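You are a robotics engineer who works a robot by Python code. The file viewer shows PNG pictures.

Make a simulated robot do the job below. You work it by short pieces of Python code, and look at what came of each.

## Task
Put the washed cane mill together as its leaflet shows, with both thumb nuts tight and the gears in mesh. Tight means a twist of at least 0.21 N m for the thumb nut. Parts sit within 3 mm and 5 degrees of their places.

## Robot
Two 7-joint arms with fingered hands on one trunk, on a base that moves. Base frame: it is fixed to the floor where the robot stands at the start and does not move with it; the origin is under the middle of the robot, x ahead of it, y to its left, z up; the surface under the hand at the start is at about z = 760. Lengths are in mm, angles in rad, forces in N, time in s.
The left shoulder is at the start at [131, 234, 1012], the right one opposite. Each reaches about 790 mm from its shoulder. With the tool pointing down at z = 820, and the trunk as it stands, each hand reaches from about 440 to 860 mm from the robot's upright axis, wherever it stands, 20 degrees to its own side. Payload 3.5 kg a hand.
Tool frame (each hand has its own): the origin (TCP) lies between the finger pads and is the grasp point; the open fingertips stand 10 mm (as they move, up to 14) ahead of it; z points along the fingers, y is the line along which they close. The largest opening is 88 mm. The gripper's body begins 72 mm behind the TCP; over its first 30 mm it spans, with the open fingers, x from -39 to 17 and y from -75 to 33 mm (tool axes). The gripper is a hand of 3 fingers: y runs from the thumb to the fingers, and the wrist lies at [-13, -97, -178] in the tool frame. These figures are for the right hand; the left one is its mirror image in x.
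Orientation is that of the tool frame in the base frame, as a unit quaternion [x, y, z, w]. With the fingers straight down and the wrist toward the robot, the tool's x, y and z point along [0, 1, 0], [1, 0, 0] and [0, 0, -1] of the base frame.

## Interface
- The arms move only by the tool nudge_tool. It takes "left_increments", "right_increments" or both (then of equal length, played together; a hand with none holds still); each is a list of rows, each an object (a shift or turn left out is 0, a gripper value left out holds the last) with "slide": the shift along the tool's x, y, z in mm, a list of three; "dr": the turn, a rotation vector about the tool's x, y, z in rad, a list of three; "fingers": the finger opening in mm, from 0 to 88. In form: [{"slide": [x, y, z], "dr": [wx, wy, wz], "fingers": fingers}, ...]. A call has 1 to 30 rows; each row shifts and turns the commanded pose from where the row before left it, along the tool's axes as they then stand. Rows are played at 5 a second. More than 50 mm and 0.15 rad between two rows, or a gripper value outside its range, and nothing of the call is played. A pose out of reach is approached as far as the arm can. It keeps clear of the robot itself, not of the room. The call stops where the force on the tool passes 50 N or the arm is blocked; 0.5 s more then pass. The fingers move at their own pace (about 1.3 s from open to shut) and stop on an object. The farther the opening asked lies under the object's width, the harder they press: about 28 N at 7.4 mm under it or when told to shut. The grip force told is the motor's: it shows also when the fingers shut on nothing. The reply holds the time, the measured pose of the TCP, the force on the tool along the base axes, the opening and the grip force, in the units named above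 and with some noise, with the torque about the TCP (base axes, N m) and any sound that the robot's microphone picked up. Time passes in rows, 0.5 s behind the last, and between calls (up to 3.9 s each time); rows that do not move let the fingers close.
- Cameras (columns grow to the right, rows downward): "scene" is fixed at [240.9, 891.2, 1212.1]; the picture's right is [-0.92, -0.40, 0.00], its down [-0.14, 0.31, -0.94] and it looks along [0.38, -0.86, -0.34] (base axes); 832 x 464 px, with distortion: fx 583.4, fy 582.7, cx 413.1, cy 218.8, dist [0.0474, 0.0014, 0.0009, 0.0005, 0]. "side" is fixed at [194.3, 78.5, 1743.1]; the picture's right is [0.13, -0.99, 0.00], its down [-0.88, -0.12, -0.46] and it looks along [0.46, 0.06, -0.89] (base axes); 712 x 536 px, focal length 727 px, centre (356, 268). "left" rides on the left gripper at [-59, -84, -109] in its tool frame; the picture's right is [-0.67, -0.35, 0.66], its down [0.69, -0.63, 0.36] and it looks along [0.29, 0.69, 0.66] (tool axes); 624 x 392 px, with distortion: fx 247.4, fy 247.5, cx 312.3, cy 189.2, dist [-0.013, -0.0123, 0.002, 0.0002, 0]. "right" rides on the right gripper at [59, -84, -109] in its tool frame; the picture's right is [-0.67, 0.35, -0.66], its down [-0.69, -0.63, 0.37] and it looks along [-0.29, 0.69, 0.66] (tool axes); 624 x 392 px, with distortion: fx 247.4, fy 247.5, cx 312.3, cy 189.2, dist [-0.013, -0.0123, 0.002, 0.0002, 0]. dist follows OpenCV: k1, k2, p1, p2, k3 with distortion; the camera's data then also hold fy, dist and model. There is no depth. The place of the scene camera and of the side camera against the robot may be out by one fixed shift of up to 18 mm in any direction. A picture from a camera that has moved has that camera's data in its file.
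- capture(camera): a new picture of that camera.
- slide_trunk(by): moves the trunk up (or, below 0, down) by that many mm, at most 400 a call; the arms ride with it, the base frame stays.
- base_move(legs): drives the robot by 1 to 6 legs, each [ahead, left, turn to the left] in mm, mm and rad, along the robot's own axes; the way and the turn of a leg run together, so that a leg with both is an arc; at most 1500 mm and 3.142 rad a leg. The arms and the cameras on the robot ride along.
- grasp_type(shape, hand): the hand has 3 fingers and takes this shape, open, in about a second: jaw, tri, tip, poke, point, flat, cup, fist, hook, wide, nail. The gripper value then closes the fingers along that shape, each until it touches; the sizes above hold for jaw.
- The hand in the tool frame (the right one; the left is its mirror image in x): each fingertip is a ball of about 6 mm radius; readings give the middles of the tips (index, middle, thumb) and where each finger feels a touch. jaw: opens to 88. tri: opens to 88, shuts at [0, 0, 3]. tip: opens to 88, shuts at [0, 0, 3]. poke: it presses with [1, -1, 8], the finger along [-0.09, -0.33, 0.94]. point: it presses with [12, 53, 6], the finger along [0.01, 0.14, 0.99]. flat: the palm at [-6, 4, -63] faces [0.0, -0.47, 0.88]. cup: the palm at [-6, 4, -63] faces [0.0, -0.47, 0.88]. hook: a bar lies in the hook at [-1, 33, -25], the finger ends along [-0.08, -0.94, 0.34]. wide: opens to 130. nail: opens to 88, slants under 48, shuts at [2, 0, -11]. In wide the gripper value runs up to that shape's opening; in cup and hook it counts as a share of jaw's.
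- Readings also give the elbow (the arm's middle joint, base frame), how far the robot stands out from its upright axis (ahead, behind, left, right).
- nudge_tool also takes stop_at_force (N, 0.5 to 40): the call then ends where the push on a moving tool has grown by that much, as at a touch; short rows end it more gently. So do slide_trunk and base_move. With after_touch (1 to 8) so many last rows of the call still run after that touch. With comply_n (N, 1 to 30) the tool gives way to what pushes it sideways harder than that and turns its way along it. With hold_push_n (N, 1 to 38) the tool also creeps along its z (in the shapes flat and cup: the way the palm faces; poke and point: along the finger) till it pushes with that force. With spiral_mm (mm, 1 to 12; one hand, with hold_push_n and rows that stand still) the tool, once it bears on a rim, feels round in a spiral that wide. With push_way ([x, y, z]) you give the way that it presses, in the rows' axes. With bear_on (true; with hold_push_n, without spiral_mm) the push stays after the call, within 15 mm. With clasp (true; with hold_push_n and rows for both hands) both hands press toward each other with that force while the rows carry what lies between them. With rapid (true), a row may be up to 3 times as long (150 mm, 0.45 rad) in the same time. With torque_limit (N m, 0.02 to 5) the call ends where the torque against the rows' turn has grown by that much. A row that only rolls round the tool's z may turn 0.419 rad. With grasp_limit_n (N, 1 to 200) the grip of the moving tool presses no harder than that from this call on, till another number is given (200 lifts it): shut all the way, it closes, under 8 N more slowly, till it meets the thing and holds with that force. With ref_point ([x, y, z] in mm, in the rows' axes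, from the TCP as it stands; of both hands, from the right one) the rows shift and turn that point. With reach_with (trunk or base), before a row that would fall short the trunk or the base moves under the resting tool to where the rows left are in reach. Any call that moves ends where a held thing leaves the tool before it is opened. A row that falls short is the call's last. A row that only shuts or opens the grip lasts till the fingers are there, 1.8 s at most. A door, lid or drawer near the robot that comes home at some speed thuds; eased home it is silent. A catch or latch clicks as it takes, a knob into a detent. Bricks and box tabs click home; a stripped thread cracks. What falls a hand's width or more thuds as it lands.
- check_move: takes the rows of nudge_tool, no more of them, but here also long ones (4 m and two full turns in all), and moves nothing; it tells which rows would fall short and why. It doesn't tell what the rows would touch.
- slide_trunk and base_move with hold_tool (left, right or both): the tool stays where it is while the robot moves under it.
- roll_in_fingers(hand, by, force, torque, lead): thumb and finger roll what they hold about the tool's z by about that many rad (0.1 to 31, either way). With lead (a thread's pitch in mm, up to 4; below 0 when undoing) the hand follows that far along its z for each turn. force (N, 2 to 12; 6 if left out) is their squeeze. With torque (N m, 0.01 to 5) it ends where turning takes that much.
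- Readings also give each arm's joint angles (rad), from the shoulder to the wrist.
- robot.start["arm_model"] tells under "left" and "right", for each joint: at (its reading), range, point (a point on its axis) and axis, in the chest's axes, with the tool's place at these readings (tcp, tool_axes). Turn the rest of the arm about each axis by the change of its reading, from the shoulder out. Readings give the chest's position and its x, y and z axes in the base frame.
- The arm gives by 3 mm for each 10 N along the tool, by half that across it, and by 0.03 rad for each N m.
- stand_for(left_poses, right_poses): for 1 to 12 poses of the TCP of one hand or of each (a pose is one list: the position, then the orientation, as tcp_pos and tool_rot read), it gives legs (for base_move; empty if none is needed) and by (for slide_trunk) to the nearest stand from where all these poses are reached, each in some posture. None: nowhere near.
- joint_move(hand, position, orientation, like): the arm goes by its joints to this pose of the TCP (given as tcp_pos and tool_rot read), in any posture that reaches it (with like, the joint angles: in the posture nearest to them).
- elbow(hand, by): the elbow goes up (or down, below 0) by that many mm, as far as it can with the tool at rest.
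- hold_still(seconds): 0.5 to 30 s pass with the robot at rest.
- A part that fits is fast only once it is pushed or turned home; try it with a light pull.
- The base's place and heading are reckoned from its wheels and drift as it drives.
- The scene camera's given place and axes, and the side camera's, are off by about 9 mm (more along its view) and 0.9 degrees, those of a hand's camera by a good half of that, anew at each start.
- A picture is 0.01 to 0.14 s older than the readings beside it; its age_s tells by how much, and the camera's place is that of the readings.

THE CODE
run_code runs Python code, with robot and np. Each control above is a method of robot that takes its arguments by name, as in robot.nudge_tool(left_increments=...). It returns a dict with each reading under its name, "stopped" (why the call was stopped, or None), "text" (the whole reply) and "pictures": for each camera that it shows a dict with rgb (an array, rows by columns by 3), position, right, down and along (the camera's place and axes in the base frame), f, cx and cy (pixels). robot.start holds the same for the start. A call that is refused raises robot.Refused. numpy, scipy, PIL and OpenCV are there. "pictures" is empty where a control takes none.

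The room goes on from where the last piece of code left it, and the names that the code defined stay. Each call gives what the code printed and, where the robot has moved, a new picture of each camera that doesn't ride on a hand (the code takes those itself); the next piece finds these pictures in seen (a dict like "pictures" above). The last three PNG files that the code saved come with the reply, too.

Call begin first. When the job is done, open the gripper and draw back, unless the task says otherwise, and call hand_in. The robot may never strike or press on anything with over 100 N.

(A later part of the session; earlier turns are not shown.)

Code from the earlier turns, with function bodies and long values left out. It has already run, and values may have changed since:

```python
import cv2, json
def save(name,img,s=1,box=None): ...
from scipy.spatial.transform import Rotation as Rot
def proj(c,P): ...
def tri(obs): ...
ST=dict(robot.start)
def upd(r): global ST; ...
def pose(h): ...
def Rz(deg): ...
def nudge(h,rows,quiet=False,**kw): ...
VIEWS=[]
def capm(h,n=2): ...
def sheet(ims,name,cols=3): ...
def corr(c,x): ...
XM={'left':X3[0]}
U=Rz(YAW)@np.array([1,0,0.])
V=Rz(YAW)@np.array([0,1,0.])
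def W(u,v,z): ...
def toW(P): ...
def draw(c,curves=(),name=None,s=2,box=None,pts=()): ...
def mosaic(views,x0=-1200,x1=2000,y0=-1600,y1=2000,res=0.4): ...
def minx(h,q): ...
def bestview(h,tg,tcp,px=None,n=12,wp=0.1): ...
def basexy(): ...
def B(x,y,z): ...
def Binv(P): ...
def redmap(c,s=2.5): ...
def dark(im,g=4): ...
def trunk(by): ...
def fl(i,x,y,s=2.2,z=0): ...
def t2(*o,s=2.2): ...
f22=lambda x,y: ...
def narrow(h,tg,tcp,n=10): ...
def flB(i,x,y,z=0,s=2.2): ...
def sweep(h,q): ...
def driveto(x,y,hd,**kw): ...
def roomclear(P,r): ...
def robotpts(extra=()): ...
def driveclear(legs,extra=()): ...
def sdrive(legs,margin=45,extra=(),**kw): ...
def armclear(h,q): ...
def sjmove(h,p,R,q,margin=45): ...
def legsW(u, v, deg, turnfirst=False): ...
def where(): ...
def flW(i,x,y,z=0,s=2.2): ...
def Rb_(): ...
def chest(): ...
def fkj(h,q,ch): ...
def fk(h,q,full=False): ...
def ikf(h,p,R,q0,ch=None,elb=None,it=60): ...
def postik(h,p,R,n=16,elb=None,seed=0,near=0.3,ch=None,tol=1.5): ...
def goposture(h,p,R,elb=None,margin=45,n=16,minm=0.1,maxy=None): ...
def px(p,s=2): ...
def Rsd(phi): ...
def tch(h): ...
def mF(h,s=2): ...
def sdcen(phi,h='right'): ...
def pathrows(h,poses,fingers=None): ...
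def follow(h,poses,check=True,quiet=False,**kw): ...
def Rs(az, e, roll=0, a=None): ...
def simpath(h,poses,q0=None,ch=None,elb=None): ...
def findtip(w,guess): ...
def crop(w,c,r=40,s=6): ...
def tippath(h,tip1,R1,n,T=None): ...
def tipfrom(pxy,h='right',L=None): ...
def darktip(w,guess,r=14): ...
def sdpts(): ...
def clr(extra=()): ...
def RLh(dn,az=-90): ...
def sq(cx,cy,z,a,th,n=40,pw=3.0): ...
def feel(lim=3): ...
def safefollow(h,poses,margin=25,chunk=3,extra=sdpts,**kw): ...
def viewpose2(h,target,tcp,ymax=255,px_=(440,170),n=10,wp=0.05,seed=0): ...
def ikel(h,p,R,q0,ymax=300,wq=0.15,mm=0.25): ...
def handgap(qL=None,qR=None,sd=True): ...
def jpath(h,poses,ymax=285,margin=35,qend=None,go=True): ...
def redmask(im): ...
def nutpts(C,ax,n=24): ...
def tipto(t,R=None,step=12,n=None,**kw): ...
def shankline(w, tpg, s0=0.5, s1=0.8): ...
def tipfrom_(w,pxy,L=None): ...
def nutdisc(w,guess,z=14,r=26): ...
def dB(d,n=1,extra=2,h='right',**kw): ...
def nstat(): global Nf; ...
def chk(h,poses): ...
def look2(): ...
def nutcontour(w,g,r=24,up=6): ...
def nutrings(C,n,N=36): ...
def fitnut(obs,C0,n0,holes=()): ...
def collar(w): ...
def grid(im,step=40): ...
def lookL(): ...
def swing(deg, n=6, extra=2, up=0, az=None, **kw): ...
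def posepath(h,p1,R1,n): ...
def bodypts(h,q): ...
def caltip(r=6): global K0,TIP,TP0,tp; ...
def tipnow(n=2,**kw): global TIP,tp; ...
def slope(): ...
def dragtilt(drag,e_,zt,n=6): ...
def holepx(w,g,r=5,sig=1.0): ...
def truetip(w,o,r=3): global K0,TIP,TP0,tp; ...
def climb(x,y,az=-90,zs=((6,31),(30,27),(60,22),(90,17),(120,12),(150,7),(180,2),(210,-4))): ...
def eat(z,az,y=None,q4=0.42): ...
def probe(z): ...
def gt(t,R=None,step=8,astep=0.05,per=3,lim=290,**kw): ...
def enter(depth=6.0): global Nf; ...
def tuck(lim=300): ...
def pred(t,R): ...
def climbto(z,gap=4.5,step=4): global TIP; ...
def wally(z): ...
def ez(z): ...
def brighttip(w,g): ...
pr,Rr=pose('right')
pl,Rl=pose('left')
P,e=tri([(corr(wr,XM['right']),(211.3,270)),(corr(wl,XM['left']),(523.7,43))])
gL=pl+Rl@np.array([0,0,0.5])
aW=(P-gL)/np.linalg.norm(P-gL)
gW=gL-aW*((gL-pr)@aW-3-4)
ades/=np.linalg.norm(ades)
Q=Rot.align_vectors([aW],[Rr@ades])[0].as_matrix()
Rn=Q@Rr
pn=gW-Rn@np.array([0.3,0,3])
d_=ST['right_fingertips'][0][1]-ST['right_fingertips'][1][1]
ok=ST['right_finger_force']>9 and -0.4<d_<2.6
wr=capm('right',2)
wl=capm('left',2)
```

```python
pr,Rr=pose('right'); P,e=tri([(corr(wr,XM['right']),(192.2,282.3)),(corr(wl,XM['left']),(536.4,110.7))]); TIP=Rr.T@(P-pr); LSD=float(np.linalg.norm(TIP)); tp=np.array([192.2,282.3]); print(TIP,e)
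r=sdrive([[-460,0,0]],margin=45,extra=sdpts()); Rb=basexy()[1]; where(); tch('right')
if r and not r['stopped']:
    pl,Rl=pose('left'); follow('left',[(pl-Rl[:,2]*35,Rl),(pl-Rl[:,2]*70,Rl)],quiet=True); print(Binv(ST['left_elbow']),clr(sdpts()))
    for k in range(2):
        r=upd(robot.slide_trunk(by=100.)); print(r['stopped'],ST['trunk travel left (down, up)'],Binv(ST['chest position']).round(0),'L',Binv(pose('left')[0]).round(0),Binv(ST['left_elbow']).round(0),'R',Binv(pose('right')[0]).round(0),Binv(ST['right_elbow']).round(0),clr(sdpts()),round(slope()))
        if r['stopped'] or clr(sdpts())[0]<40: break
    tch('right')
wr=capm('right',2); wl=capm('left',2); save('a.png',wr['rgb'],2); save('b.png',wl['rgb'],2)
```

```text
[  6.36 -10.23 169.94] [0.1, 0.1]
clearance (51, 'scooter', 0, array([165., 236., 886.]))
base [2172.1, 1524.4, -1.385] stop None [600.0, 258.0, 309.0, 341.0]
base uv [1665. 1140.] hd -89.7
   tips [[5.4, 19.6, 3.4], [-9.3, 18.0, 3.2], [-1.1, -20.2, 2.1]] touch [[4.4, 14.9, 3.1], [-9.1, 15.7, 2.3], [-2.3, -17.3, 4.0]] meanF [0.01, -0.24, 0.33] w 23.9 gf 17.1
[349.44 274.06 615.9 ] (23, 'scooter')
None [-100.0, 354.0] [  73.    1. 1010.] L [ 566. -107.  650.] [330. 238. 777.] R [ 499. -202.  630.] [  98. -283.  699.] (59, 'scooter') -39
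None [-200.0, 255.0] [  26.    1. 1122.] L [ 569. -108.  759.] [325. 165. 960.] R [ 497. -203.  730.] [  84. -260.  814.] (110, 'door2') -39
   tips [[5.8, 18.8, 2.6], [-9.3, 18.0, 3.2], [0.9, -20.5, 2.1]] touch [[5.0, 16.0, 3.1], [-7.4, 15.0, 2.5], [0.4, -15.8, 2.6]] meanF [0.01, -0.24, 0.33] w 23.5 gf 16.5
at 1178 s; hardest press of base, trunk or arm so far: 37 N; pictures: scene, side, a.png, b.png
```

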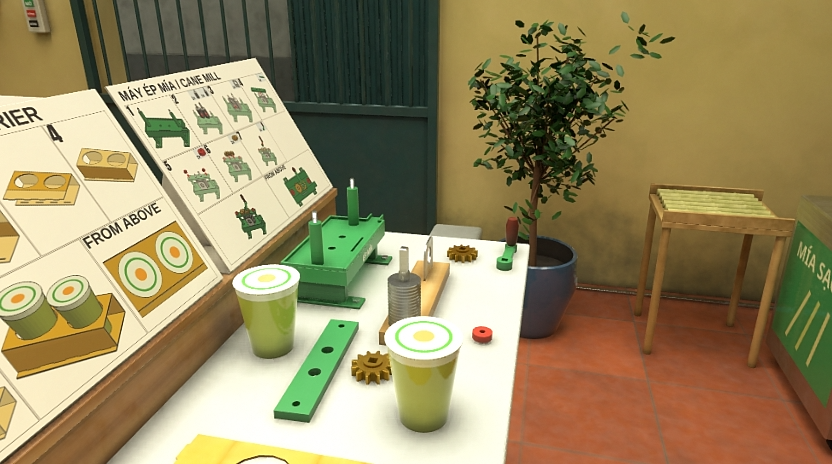

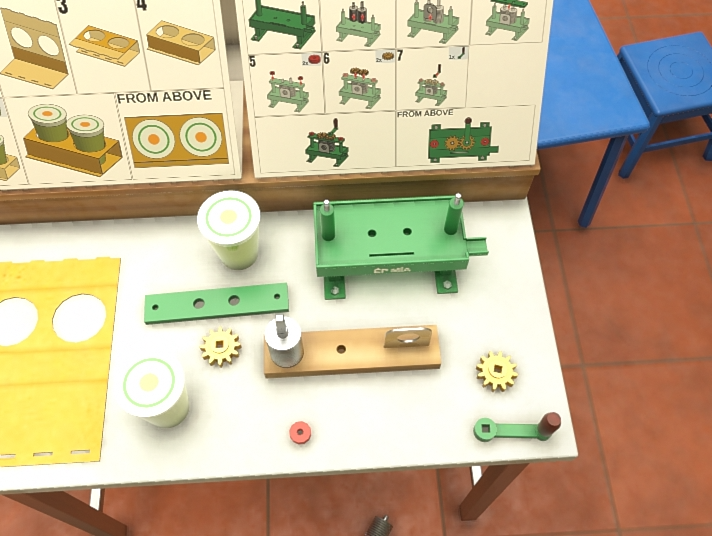

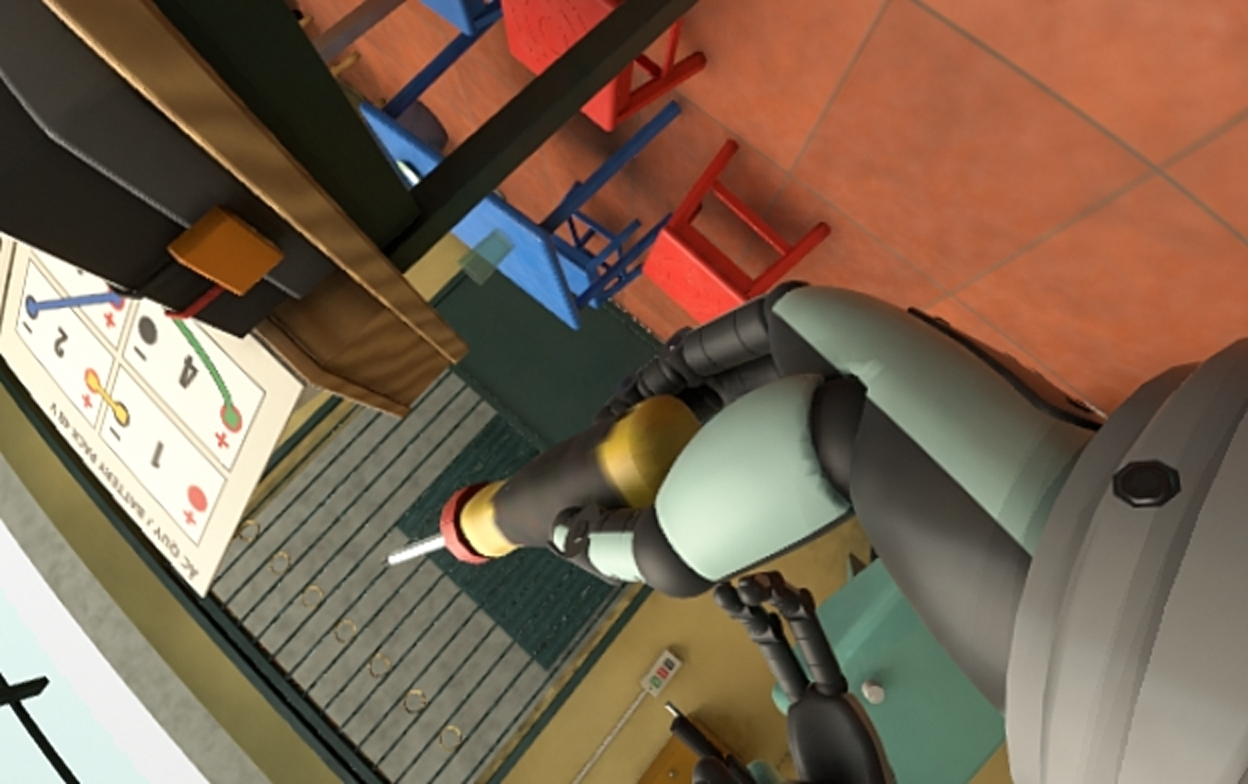

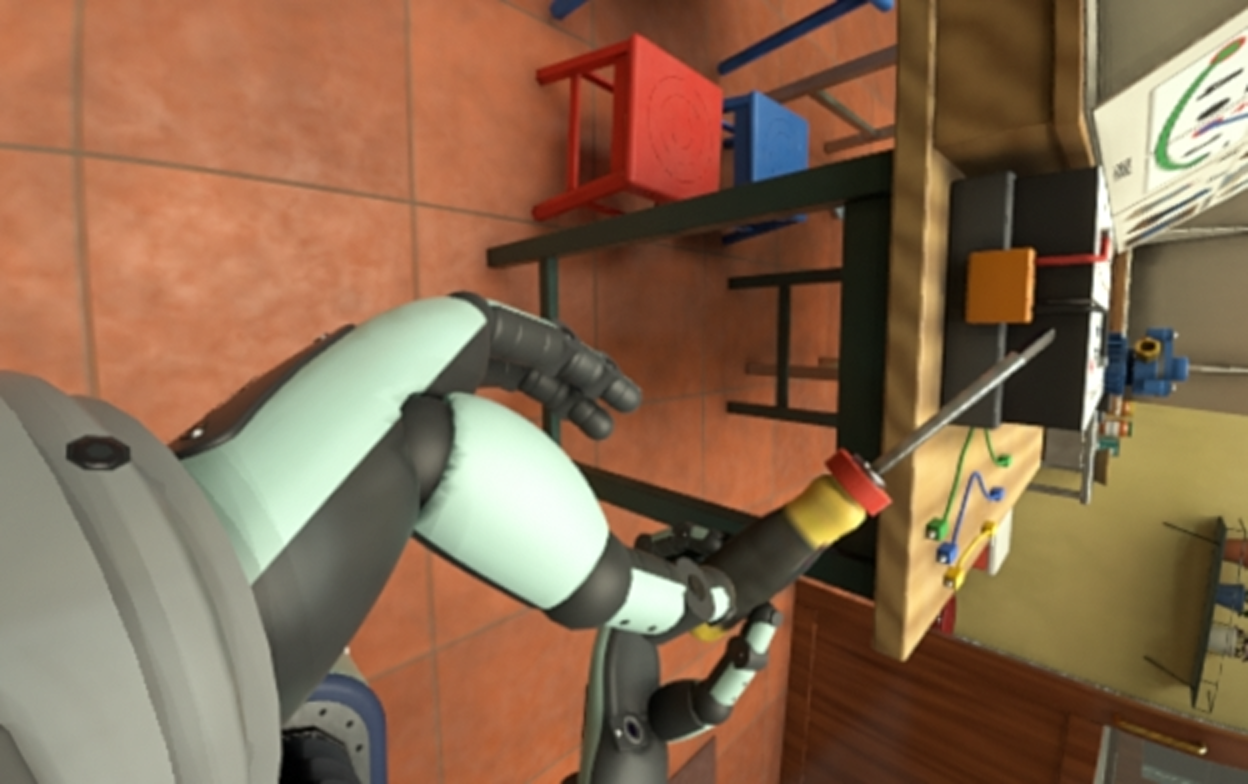

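```python
print([(i,VIEWS[i]['cam'],toW(VIEWS[i]['position']).round(0).tolist()) for i in range(114,130)])
sheet([cv2.resize(VIEWS[i]['rgb'],None,fx=1.0,fy=1.0) for i in range(118,127)],'a.png',3)
```

```text
[(114, 'left', [1712.0, 295.0, 1046.0]), (115, 'right', [1519.0, 306.0, 1150.0]), (116, 'right', [1561.0, 172.0, 1152.0]), (117, 'right', [1312.0, 274.0, 285.0]), (118, 'scene', [-348.0, 864.0, 1212.0]), (119, 'side', [-540.0, 73.0, 1743.0]), (120, 'right', [1502.0, 835.0, 1156.0]), (121, 'left', [1712.0, 820.0, 1109.0]), (122, 'right', [941.0, 831.0, 1157.0]), (123, 'left', [1152.0, 819.0, 1109.0]), (124, 'right', [464.0, 826.0, 1157.0]), (125, 'left', [675.0, 812.0, 1108.0]), (126, 'right', [464.0, 826.0, 1157.0]), (127, 'right', [553.0, 846.0, 1094.0]), (128, 'right', [619.0, 790.0, 939.0]), (129, 'right', [615.0, 788.0, 863.0])]
at 1178 s; hardest press of base, trunk or arm so far: 37 N; pictures: none, as the robot has not moved
```

```python
def ortho(w,z,u0,u1,v0,v1,s=1.5,off=np.zeros(3)):
    c=corr(w,XM[w['cam']]); us=np.arange(u1,u0,-1/s); vs=np.arange(v0,v1,1/s); UU,VV=np.meshgrid(us,vs)
    P=W(0,0,z)+UU.reshape(-1,1)*U+VV.reshape(-1,1)*V+off; px_=proj(c,P).astype(np.float32).reshape(UU.shape+(2,))
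    im=cv2.remap(w['rgb'],px_[...,0],px_[...,1],cv2.INTER_CUBIC)
    for u in range(int(np.ceil(u0/50)*50),int(u1),50):
        x=int((u1-u)*s); cv2.line(im,(x,0),(x,8),(0,255,255),1); cv2.putText(im,str(u),(x-12,20),0,0.35,(0,255,255),1)
    for v in range(int(np.ceil(v0/50)*50),int(v1),50):
        y=int((v-v0)*s); cv2.line(im,(0,y),(8,y),(0,255,255),1); cv2.putText(im,str(v),(10,y+4),0,0.35,(0,255,255),1)
    return im
sheet([ortho(VIEWS[i],739,280,1000,400,830,1.3) for i in (124,125,127,128)],'a.png',2)
sheet([cv2.resize(VIEWS[i]['rgb'],None,fx=1.5,fy=1.5) for i in (124,125,127,128)],'b.png',2)
```

```text
at 1178 s; hardest press of base, trunk or arm so far: 37 N; pictures: a.png, b.png
```

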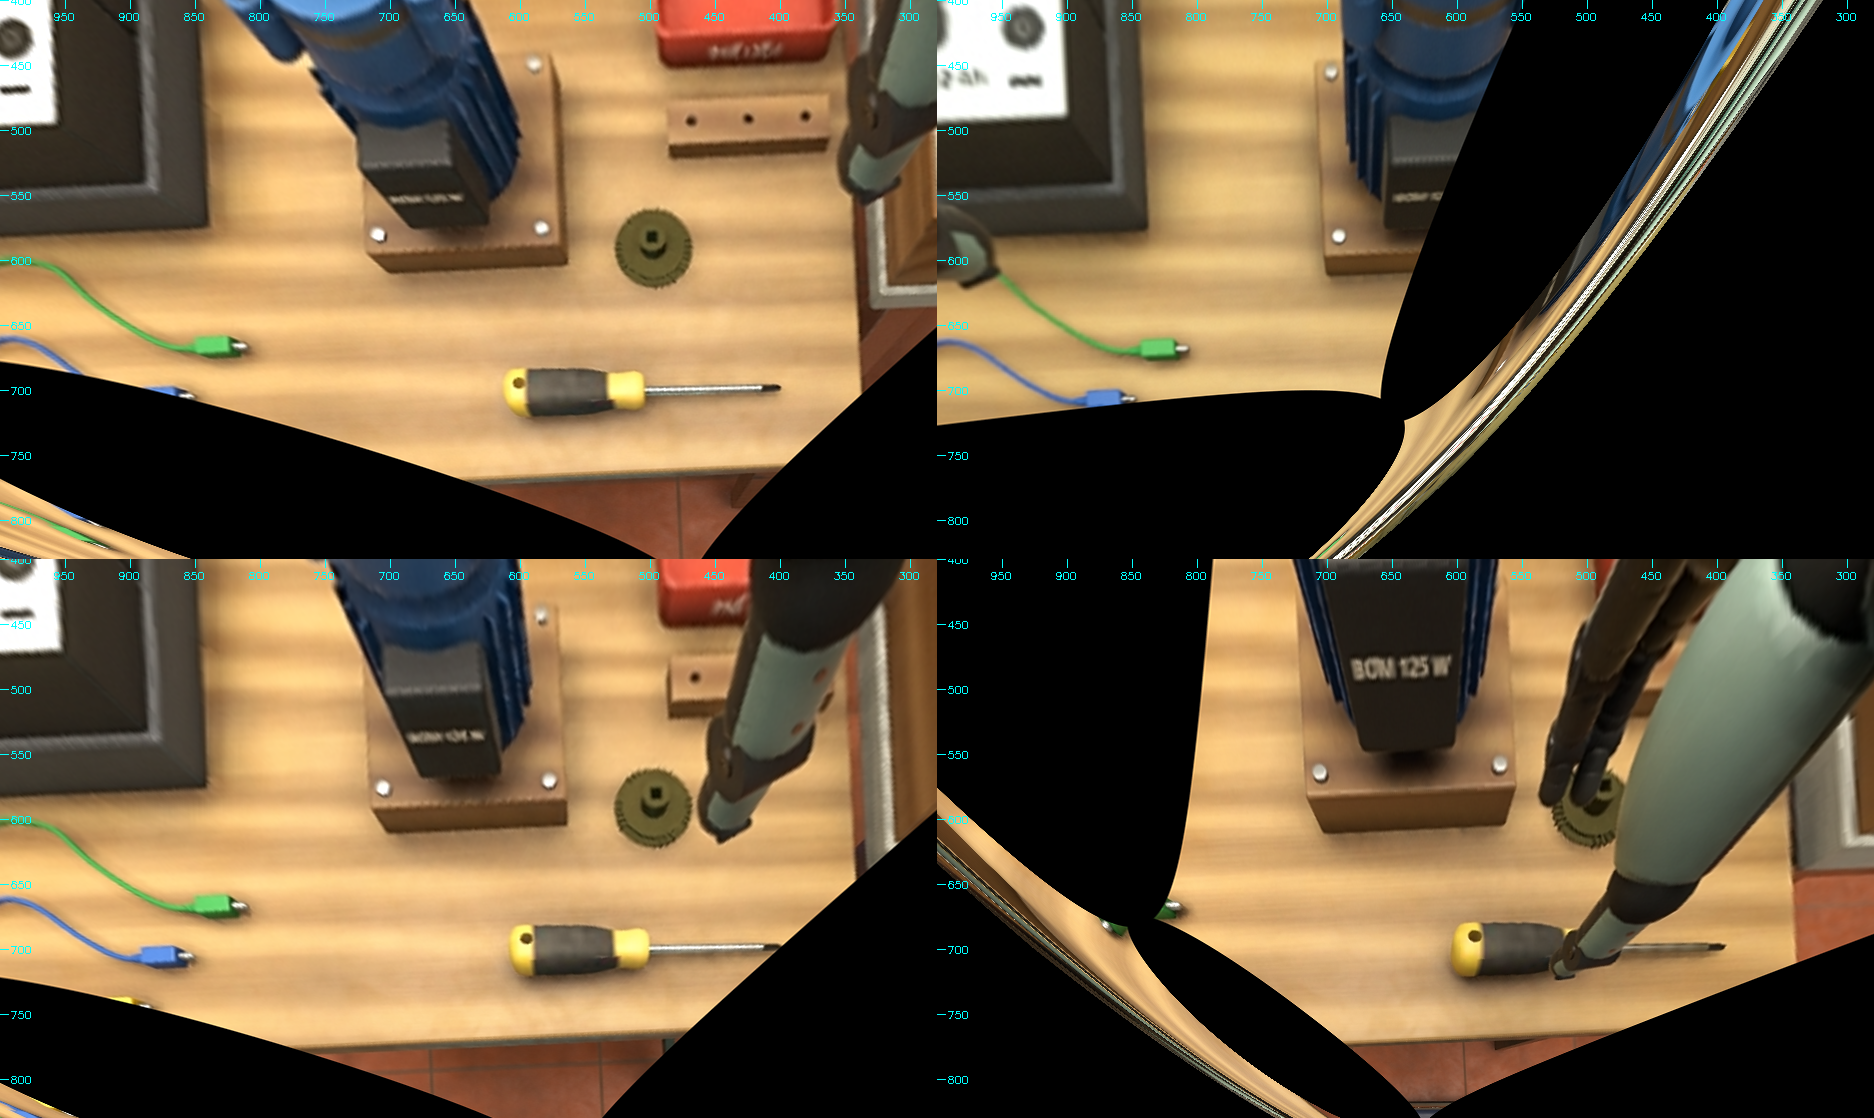

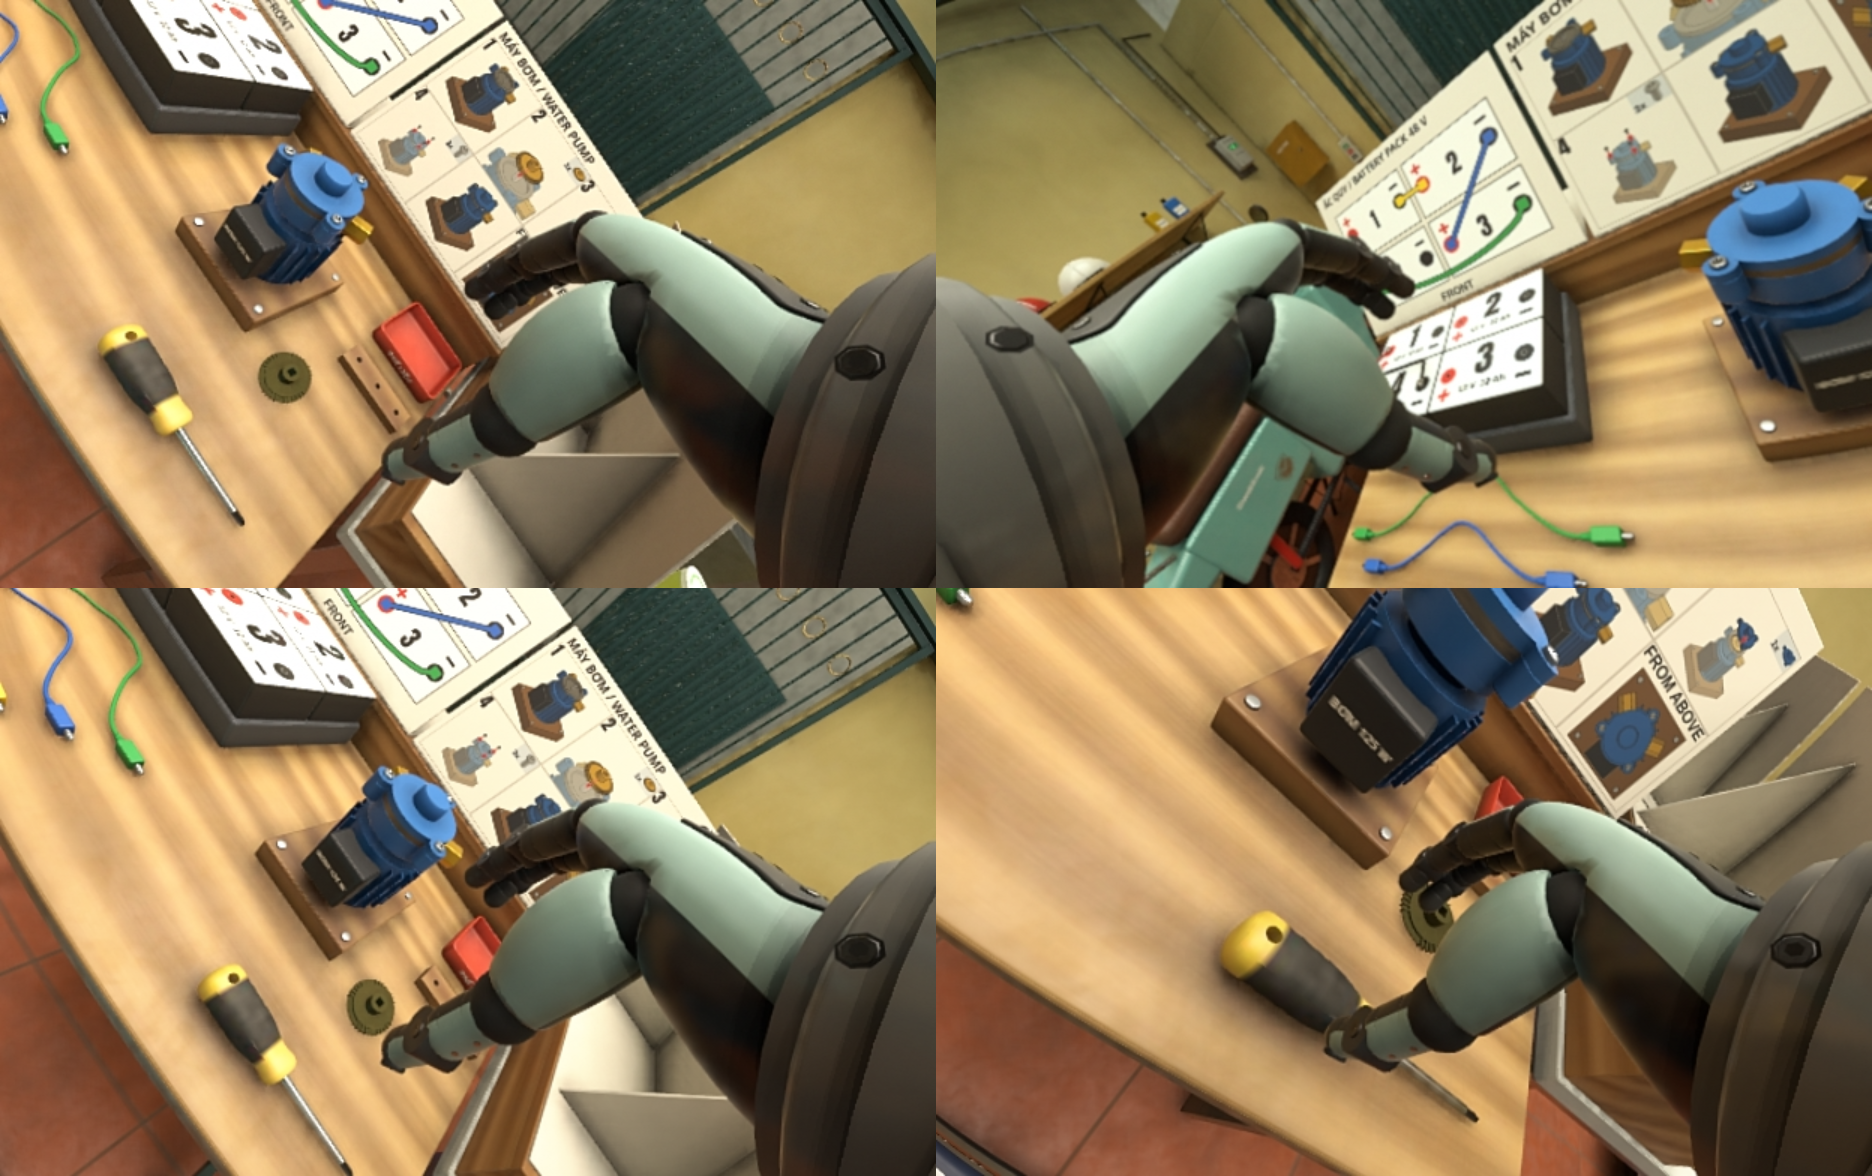

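```python
r=upd(robot.slide_trunk(by=200.)); print(r['stopped'],ST['trunk travel left (down, up)'],Binv(ST['chest position']).round(0),'L',Binv(pose('left')[0]).round(0),Binv(ST['left_elbow']).round(0),'R',Binv(pose('right')[0]).round(0),Binv(ST['right_elbow']).round(0),clr(sdpts()),round(slope()),ST['right_joint angles'],ST['left_joint angles'])
def simseq(seq,q=None,ymax=420,h='right'):
    q=np.array(ST[h+'_joint angles']) if q is None else q
    for name,p,R in seq:
        q,er,el=ikel(h,p,R,q,ymax=ymax); ps=fk(h,q,True)[2]; print('  ',name,q,er,el,'wrist',Binv(ps[5]).round(0))
    return q
def TP(tB,R): return (B(*tB)-R@TIP,R)
for az,ty in ((40,-60),(-45,-200)):
    print(az)
    seq=[('carry',B(430,-200,1030),Rs(az/2,-25,0)),('flat',)+TP((450,ty,830),Rs(az,0,0)),('e15',)+TP((450,ty,742),Rs(az,15,0)),('e40',)+TP((450,ty,742),Rs(az,40,0)),('e68',)+TP((450,ty,742),Rs(az,68,0))]
    for k,a in enumerate(np.linspace(az,180*np.sign(az),5)): seq.append(('v%d'%a,)+TP((440,ty+(-375-ty)*k/4,790),Rs(a,90,0)))
    seq+=[('phi%d'%f,)+TP((430,-375,742),Rsd(f)) for f in (90,60,31)]+[('rest',B(421,-202,756),Rsd(31))]
    simseq(seq)
```

```text
None [-400.0, 55.0] [ -23.    0. 1326.] L [ 571. -108. 1054.] [ 303.  159. 1227.] R [ 499. -202.  931.] [  85. -246. 1030.] (110, 'door2') -38 [0.161, 0.075, -0.538, 1.15, -1.356, -1.073, -0.869] [1.175, -0.051, -0.122, 0.216, 1.777, -1.246, 0.909]
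40
   carry [-0.12  0.68 -0.5   2.05 -0.13 -0.42 -2.27] 0.0 [  -0. -420. 1082.] wrist [ 239. -263. 1055.]
   flat [-0.06  0.79 -0.89  1.72  0.26 -0.25 -2.76] 0.0 [  10. -439. 1097.] wrist [ 184. -275.  937.]
   e15 [ 0.06  0.74 -0.97  1.66  0.51 -0.58 -2.76] 0.0 [  46. -426. 1088.] wrist [ 214. -250.  934.]
   e40 [ 0.33  0.67 -0.93  1.84  1.09 -1.55 -2.43] 0.0 [ 126. -404. 1095.] wrist [ 298. -180. 1044.]
   e68 [ 0.78  0.38 -1.01  1.39  1.81 -2.28 -2.03] 0.0 [ 250. -299. 1135.] wrist [ 424.  -74. 1100.]
   v40 [ 1.25 -0.03 -1.23  0.46  2.38 -2.61 -2.06] 0.0 [ 296. -143. 1224.] wrist [ 518.   14. 1132.]
   v75 [ 1.16  0.36 -1.39  1.19  2.22 -2.61 -2.32] 0.0 [ 310. -260. 1221.] wrist [ 462.  -33. 1132.]
   v110 [ 0.85  0.64 -1.14  1.67  1.61 -2.62 -2.94] 0.0 [ 254. -364. 1175.] wrist [ 398. -119. 1132.]
   v145 [ 1.7   0.7  -2.57  1.99  0.89 -1.3  -3.  ] 11.2 [ 317. -329. 1387.] wrist [ 321. -232. 1117.]
   v180 [ 1.56  1.2  -2.57  1.68 -0.82 -0.38 -3.  ] 17.1 [ 232. -459. 1384.] wrist [ 348. -435. 1123.]
   phi90 [ 1.46  1.08 -2.57  1.58 -0.71 -0.41 -3.  ] 10.6 [ 254. -442. 1352.] wrist [ 352. -428. 1083.]
   phi60 [ 1.56  0.52 -2.57  1.7  -2.86  1.18 -1.37] 2.3 [ 330. -290. 1330.] wrist [ 350. -213. 1054.]
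   phi31 [ 1.24  0.08 -2.5   1.11 -2.75  1.68 -2.03] 0.0 [ 297. -190. 1202.] wrist [343. -87. 937.]
   rest [ 0.82 -0.15 -2.49  0.38 -2.77  1.5  -2.21] 0.0 [ 202. -155. 1099.] wrist [324. -56. 858.]
-45
   carry [-0.14  0.06 -0.51  1.94 -0.77 -1.11 -1.77] 0.0 [  -9. -246. 1024.] wrist [ 246. -117. 1055.]
   flat [ 0.08 -0.15 -0.89  1.17 -0.34 -1.81 -0.75] 0.0 [  51. -172. 1033.] wrist [212.  46. 937.]
   e15 [ 0.1  -0.12 -0.79  1.18 -0.15 -1.64 -0.92] 0.0 [  59. -182. 1032.] wrist [240.  18. 934.]
   e40 [ 0.08 -0.15 -0.41  1.59  0.4  -1.99 -1.3 ] 0.0 [  58. -182. 1032.] wrist [ 318.  -59. 1044.]
   e68 [ 0.39 -0.04 -0.02  1.46  1.37 -2.61 -1.05] 0.0 [ 153. -218. 1056.] wrist [ 434. -175. 1100.]
   v-45 [ 0.69  0.39 -0.25  1.08  2.25 -2.61 -0.9 ] 0.0 [ 237. -320. 1129.] wrist [ 520. -272. 1132.]
   v-78 [ 0.47  0.43 -0.02  1.33  1.97 -2.26 -0.74] 0.0 [ 182. -352. 1096.] wrist [ 467. -348. 1132.]
   v-112 [ 0.27  0.45  0.12  1.57  1.67 -1.88 -0.53] 0.0 [ 124. -368. 1073.] wrist [ 404. -389. 1132.]
   v-146 [ 0.13  0.4   0.21  1.75  1.27 -1.61 -0.18] 0.0 [  79. -361. 1055.] wrist [ 354. -396. 1132.]
   v-180 [ 0.08  0.32  0.24  1.86  0.81 -1.52  0.31] 0.0 [  63. -339. 1043.] wrist [ 333. -381. 1132.]
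   phi90 [ 0.08  0.32  0.23  1.69  0.81 -1.41  0.23] 0.0 [  65. -340. 1044.] wrist [ 343. -394. 1090.]
   phi60 [ 0.08  0.14 -0.18  1.71 -0.04 -1.42  0.51] 0.0 [  63. -278. 1029.] wrist [ 343. -218. 1053.]
   phi31 [ 0.24 -0.03 -0.46  1.11 -0.67 -1.51  0.94] 0.0 [ 107. -215. 1038.] wrist [343. -87. 937.]
   rest [ 0.49 -0.15 -0.68  0.38 -0.61 -1.45  1.44] 0.0 [ 164. -164. 1072.] wrist [324. -56. 858.]
at 1181 s; hardest press of base, trunk or arm so far: 37 N; pictures: scene, side
```

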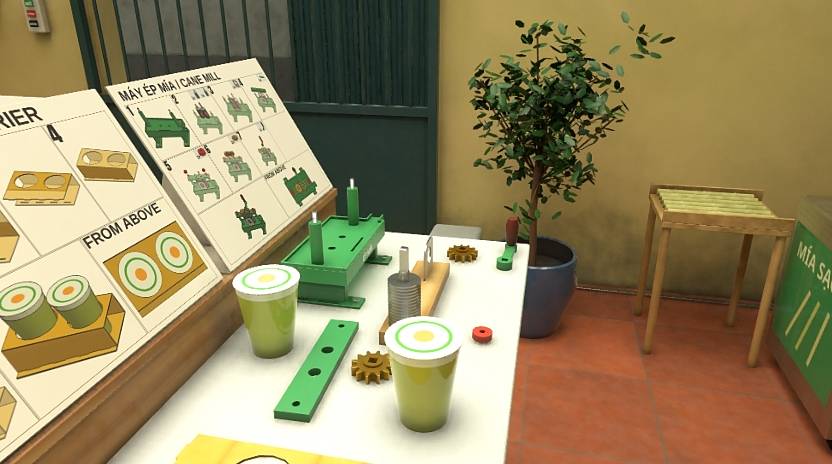

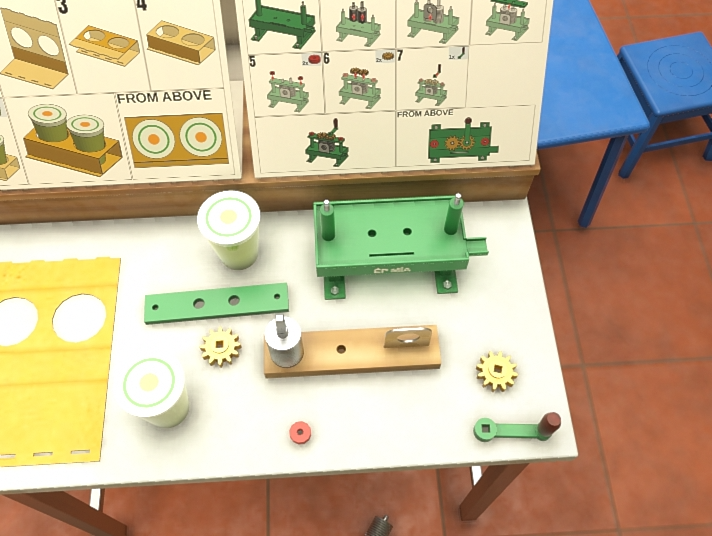

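```python
Rb=basexy()[1]; RD0=Rb@np.array([[0,1,0],[1,0,0],[0,0,-1.]]).T
RLv=Rz(-75)@RD0
try:
    q2=jpath('left',posepath('left',B(440,130,1030),RLv,2),ymax=330,margin=30)
    q_=jpath('right',[(B(440,-190,1010),Rs(-35,-20,0))],ymax=300)
except robot.Refused as e: print(e)
tch('right')
L=legsW(870,1140,-90); print(L)
r=sdrive(L[:1],margin=45,extra=sdpts()); Rb=basexy()[1]; where(); tch('right')
wr=capm('right',2); wl=capm('left',2)
sheet([ortho(w_,739,280,1000,400,830,1.3) for w_ in (wr,wl,VIEWS[124])],'a.png',2); sheet([cv2.resize(w_['rgb'],None,fx=1.5,fy=1.5) for w_ in (wr,wl)],'b.png',2)
```

```text
wp 0 [ 0.83  0.17 -0.22  1.04  1.7  -1.74  0.57] 0.0 [ 264.  248. 1144.] 233 scooter gap 176
  wp 1 [ 0.49  0.37 -0.22  1.74  1.65 -1.97 -0.07] 0.0 [ 186.  330. 1091.] 160 scooter gap 210
left t 1185.1 B [ 441.  130. 1030.] elbow [ 187.  341. 1094.] q [0.496, 0.415, -0.255, 1.758, 1.656, -1.927, -0.059] w 58.6 gf 0.0
  wp 0 [-0.04 -0.11 -0.47  1.75 -0.81 -1.35 -1.61] 0.0 [  23. -196. 1027.] 203 benchitems gap 155
right t 1186.8 B [ 440. -190. 1010.] elbow [ 135. -321. 1059.] q [0.351, 0.374, -0.984, 1.791, -0.019, -2.091, -0.897] w 23.9 gf 17.0
   tips [[5.8, 18.8, 2.6], [-9.3, 18.0, 3.2], [0.6, -18.5, 1.5]] touch [[5.1, 16.1, 2.8], [-7.9, 14.9, 3.0], [0.0, -15.5, 2.7]] meanF [0.01, -0.24, 0.33] w 23.9 gf 17.0
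[[np.float64(-4.13845443377275), np.float64(-795.1541923664774), 0], [0, 0, np.float64(-0.0052312313514968345)]]
clearance (82, 'benchstuff', 0, array([ 571., -281., 1067.]))
base [1389.8, 1375.9, -1.376] stop None [476.0, 258.0, 412.0, 385.0]
base uv [ 869. 1135.] hd -89.2
   tips [[5.8, 18.8, 2.6], [-8.2, 19.3, 3.4], [0.6, -18.5, 1.5]] touch [[4.8, 15.7, 3.7], [-8.0, 15.2, 2.5], [0.8, -16.1, 1.8]] meanF [0.01, -0.24, 0.33] w 23.9 gf 17.3
at 1191 s; hardest press of base, trunk or arm so far: 37 N; pictures: scene, side, a.png, b.png
```

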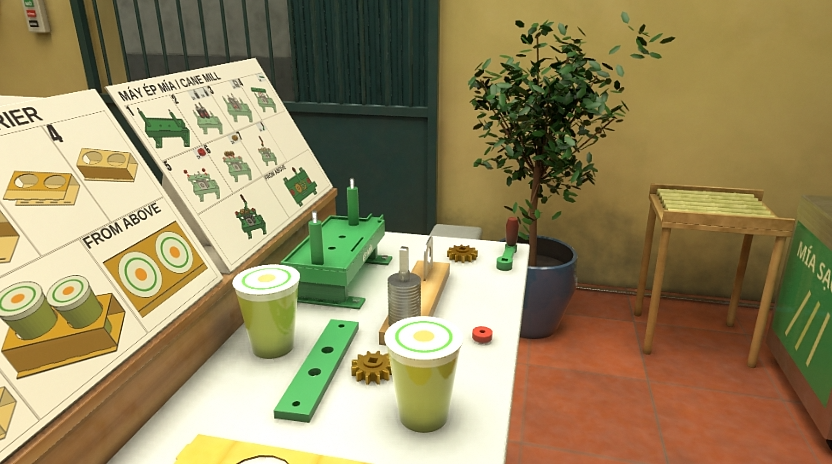

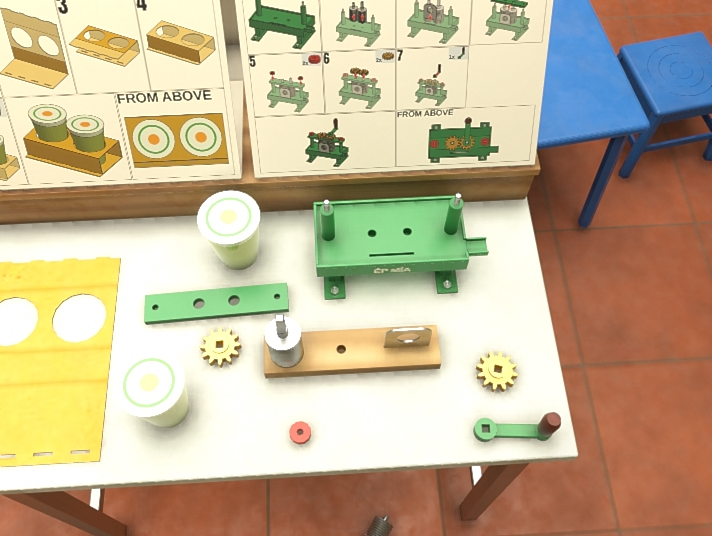

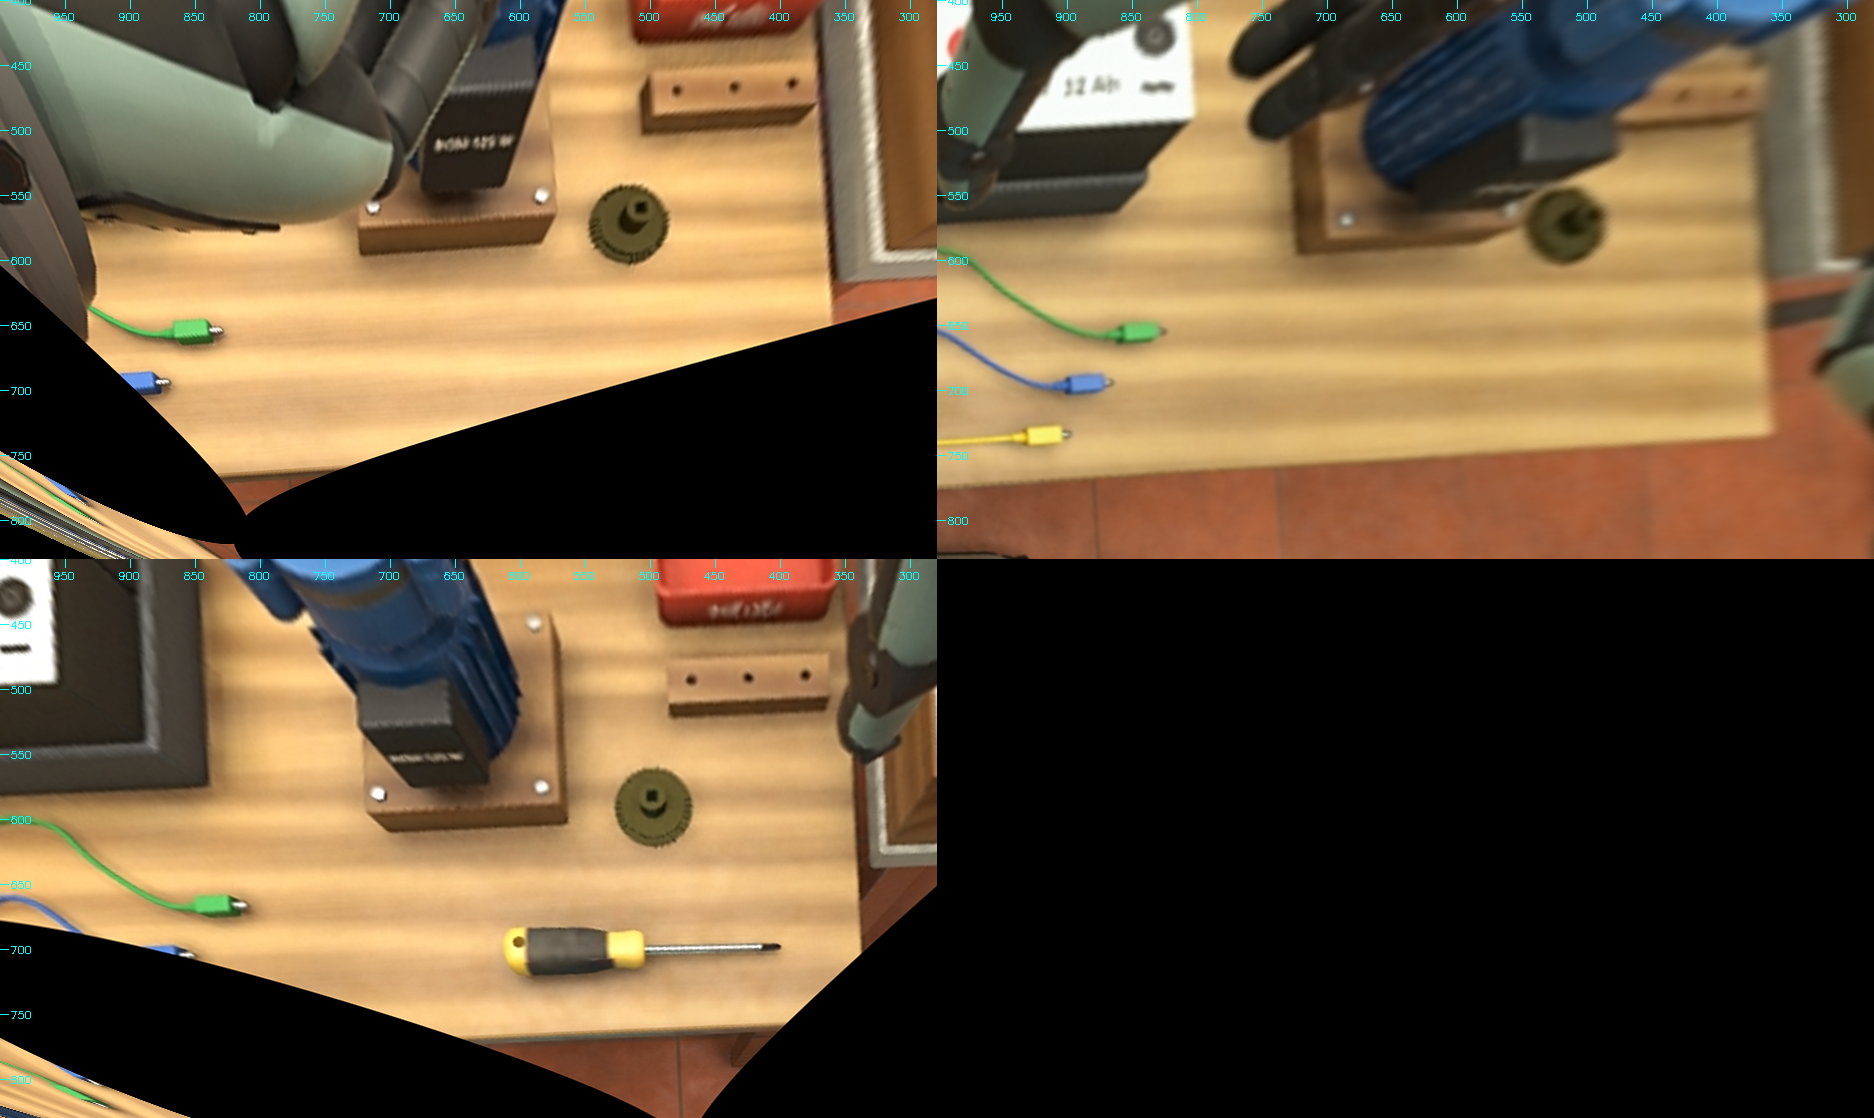

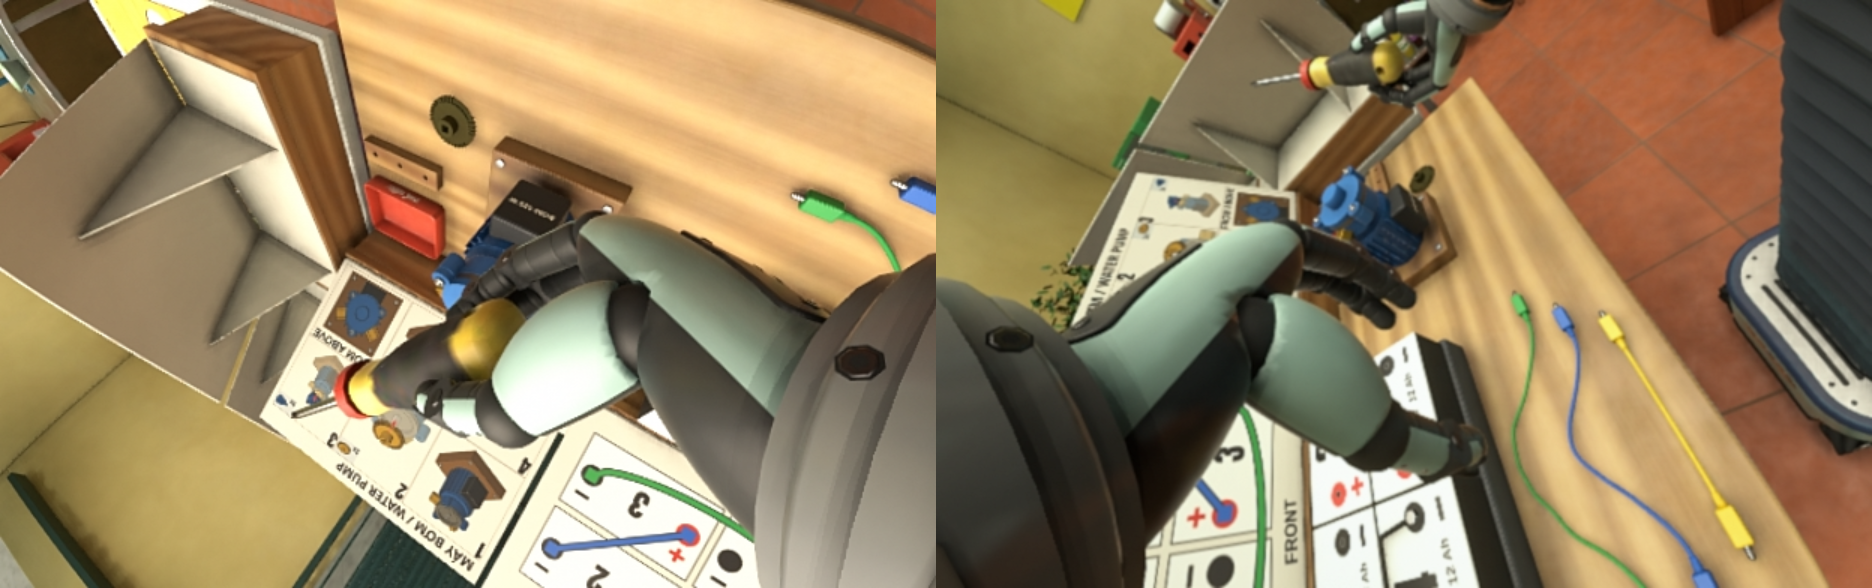

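```python
pr,Rr=pose('right'); P,e=tri([(corr(wr,XM['right']),(194.5,277.2)),(corr(wl,XM['left']),(210.5,55.8))]); print(Rr.T@(P-pr),e)
tp=np.array([194.5,277.2]); TIP=tipfrom_(wr,tp); print(TIP)
ND=W(715,668,739); print(Binv(ND)); AZ=-50; hd=Rb@Rz(AZ)@np.array([1,0,0.])
R1=Rs(AZ,-5,0); R2=Rs(AZ,12,0)
ps=tippath('right',ND+[0,0,200],R1,4); ps+=[(ND+[0,0,z]-Rs(AZ,e_,0)@TIP,Rs(AZ,e_,0)) for z,e_ in ((160,-2),(120,2),(80,6),(40,10))]
print(chk('right',ps))
for p_,R_ in ps: print(Binv(p_).round(0),toW(p_+R_@TIP).round(0),toW(p_+R_@[0,55,-35]).round(0))
r=follow('right',ps,quiet=True); tch('right')
wr=capm('right',2); wl=capm('left',2); pr,Rr=pose('right')
sheet([draw(corr(w_,XM[w_['cam']]),[[ND,pr+Rr@TIP]],s=1.5) for w_ in (wr,wl)],'b.png',2)
```

```text
[  7.71  -3.75 172.08] [1.2, 1.2]
[  8.43  -5.52 170.01]
[ 464.4  -160.48  739.  ]
ok
[ 419. -144.  988.] [ 628.  585. 1033.] [743. 731. 927.]
[ 397. -106.  967.] [ 657.  613. 1001.] [785. 756. 907.]
[376. -68. 945.] [686. 640. 970.] [826. 779. 887.]
[355. -31. 924.] [715. 668. 939.] [866. 801. 867.]
[355. -30. 893.] [715. 668. 899.] [869. 803. 838.]
[355. -30. 865.] [715. 668. 859.] [872. 806. 812.]
[356. -31. 837.] [715. 668. 819.] [874. 808. 787.]
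[357. -32. 809.] [715. 668. 779.] [875. 809. 762.]
   tips [[6.3, 19.2, 3.4], [-8.2, 19.3, 3.4], [-0.7, -19.3, 1.8]] touch [[3.1, 15.2, 2.7], [-9.0, 16.3, 3.4], [-1.6, -15.0, 2.3]] meanF [0.01, -0.24, 0.33] w 24.0 gf 17.1
at 1195 s; hardest press of base, trunk or arm so far: 37 N; pictures: scene, side, b.png
```

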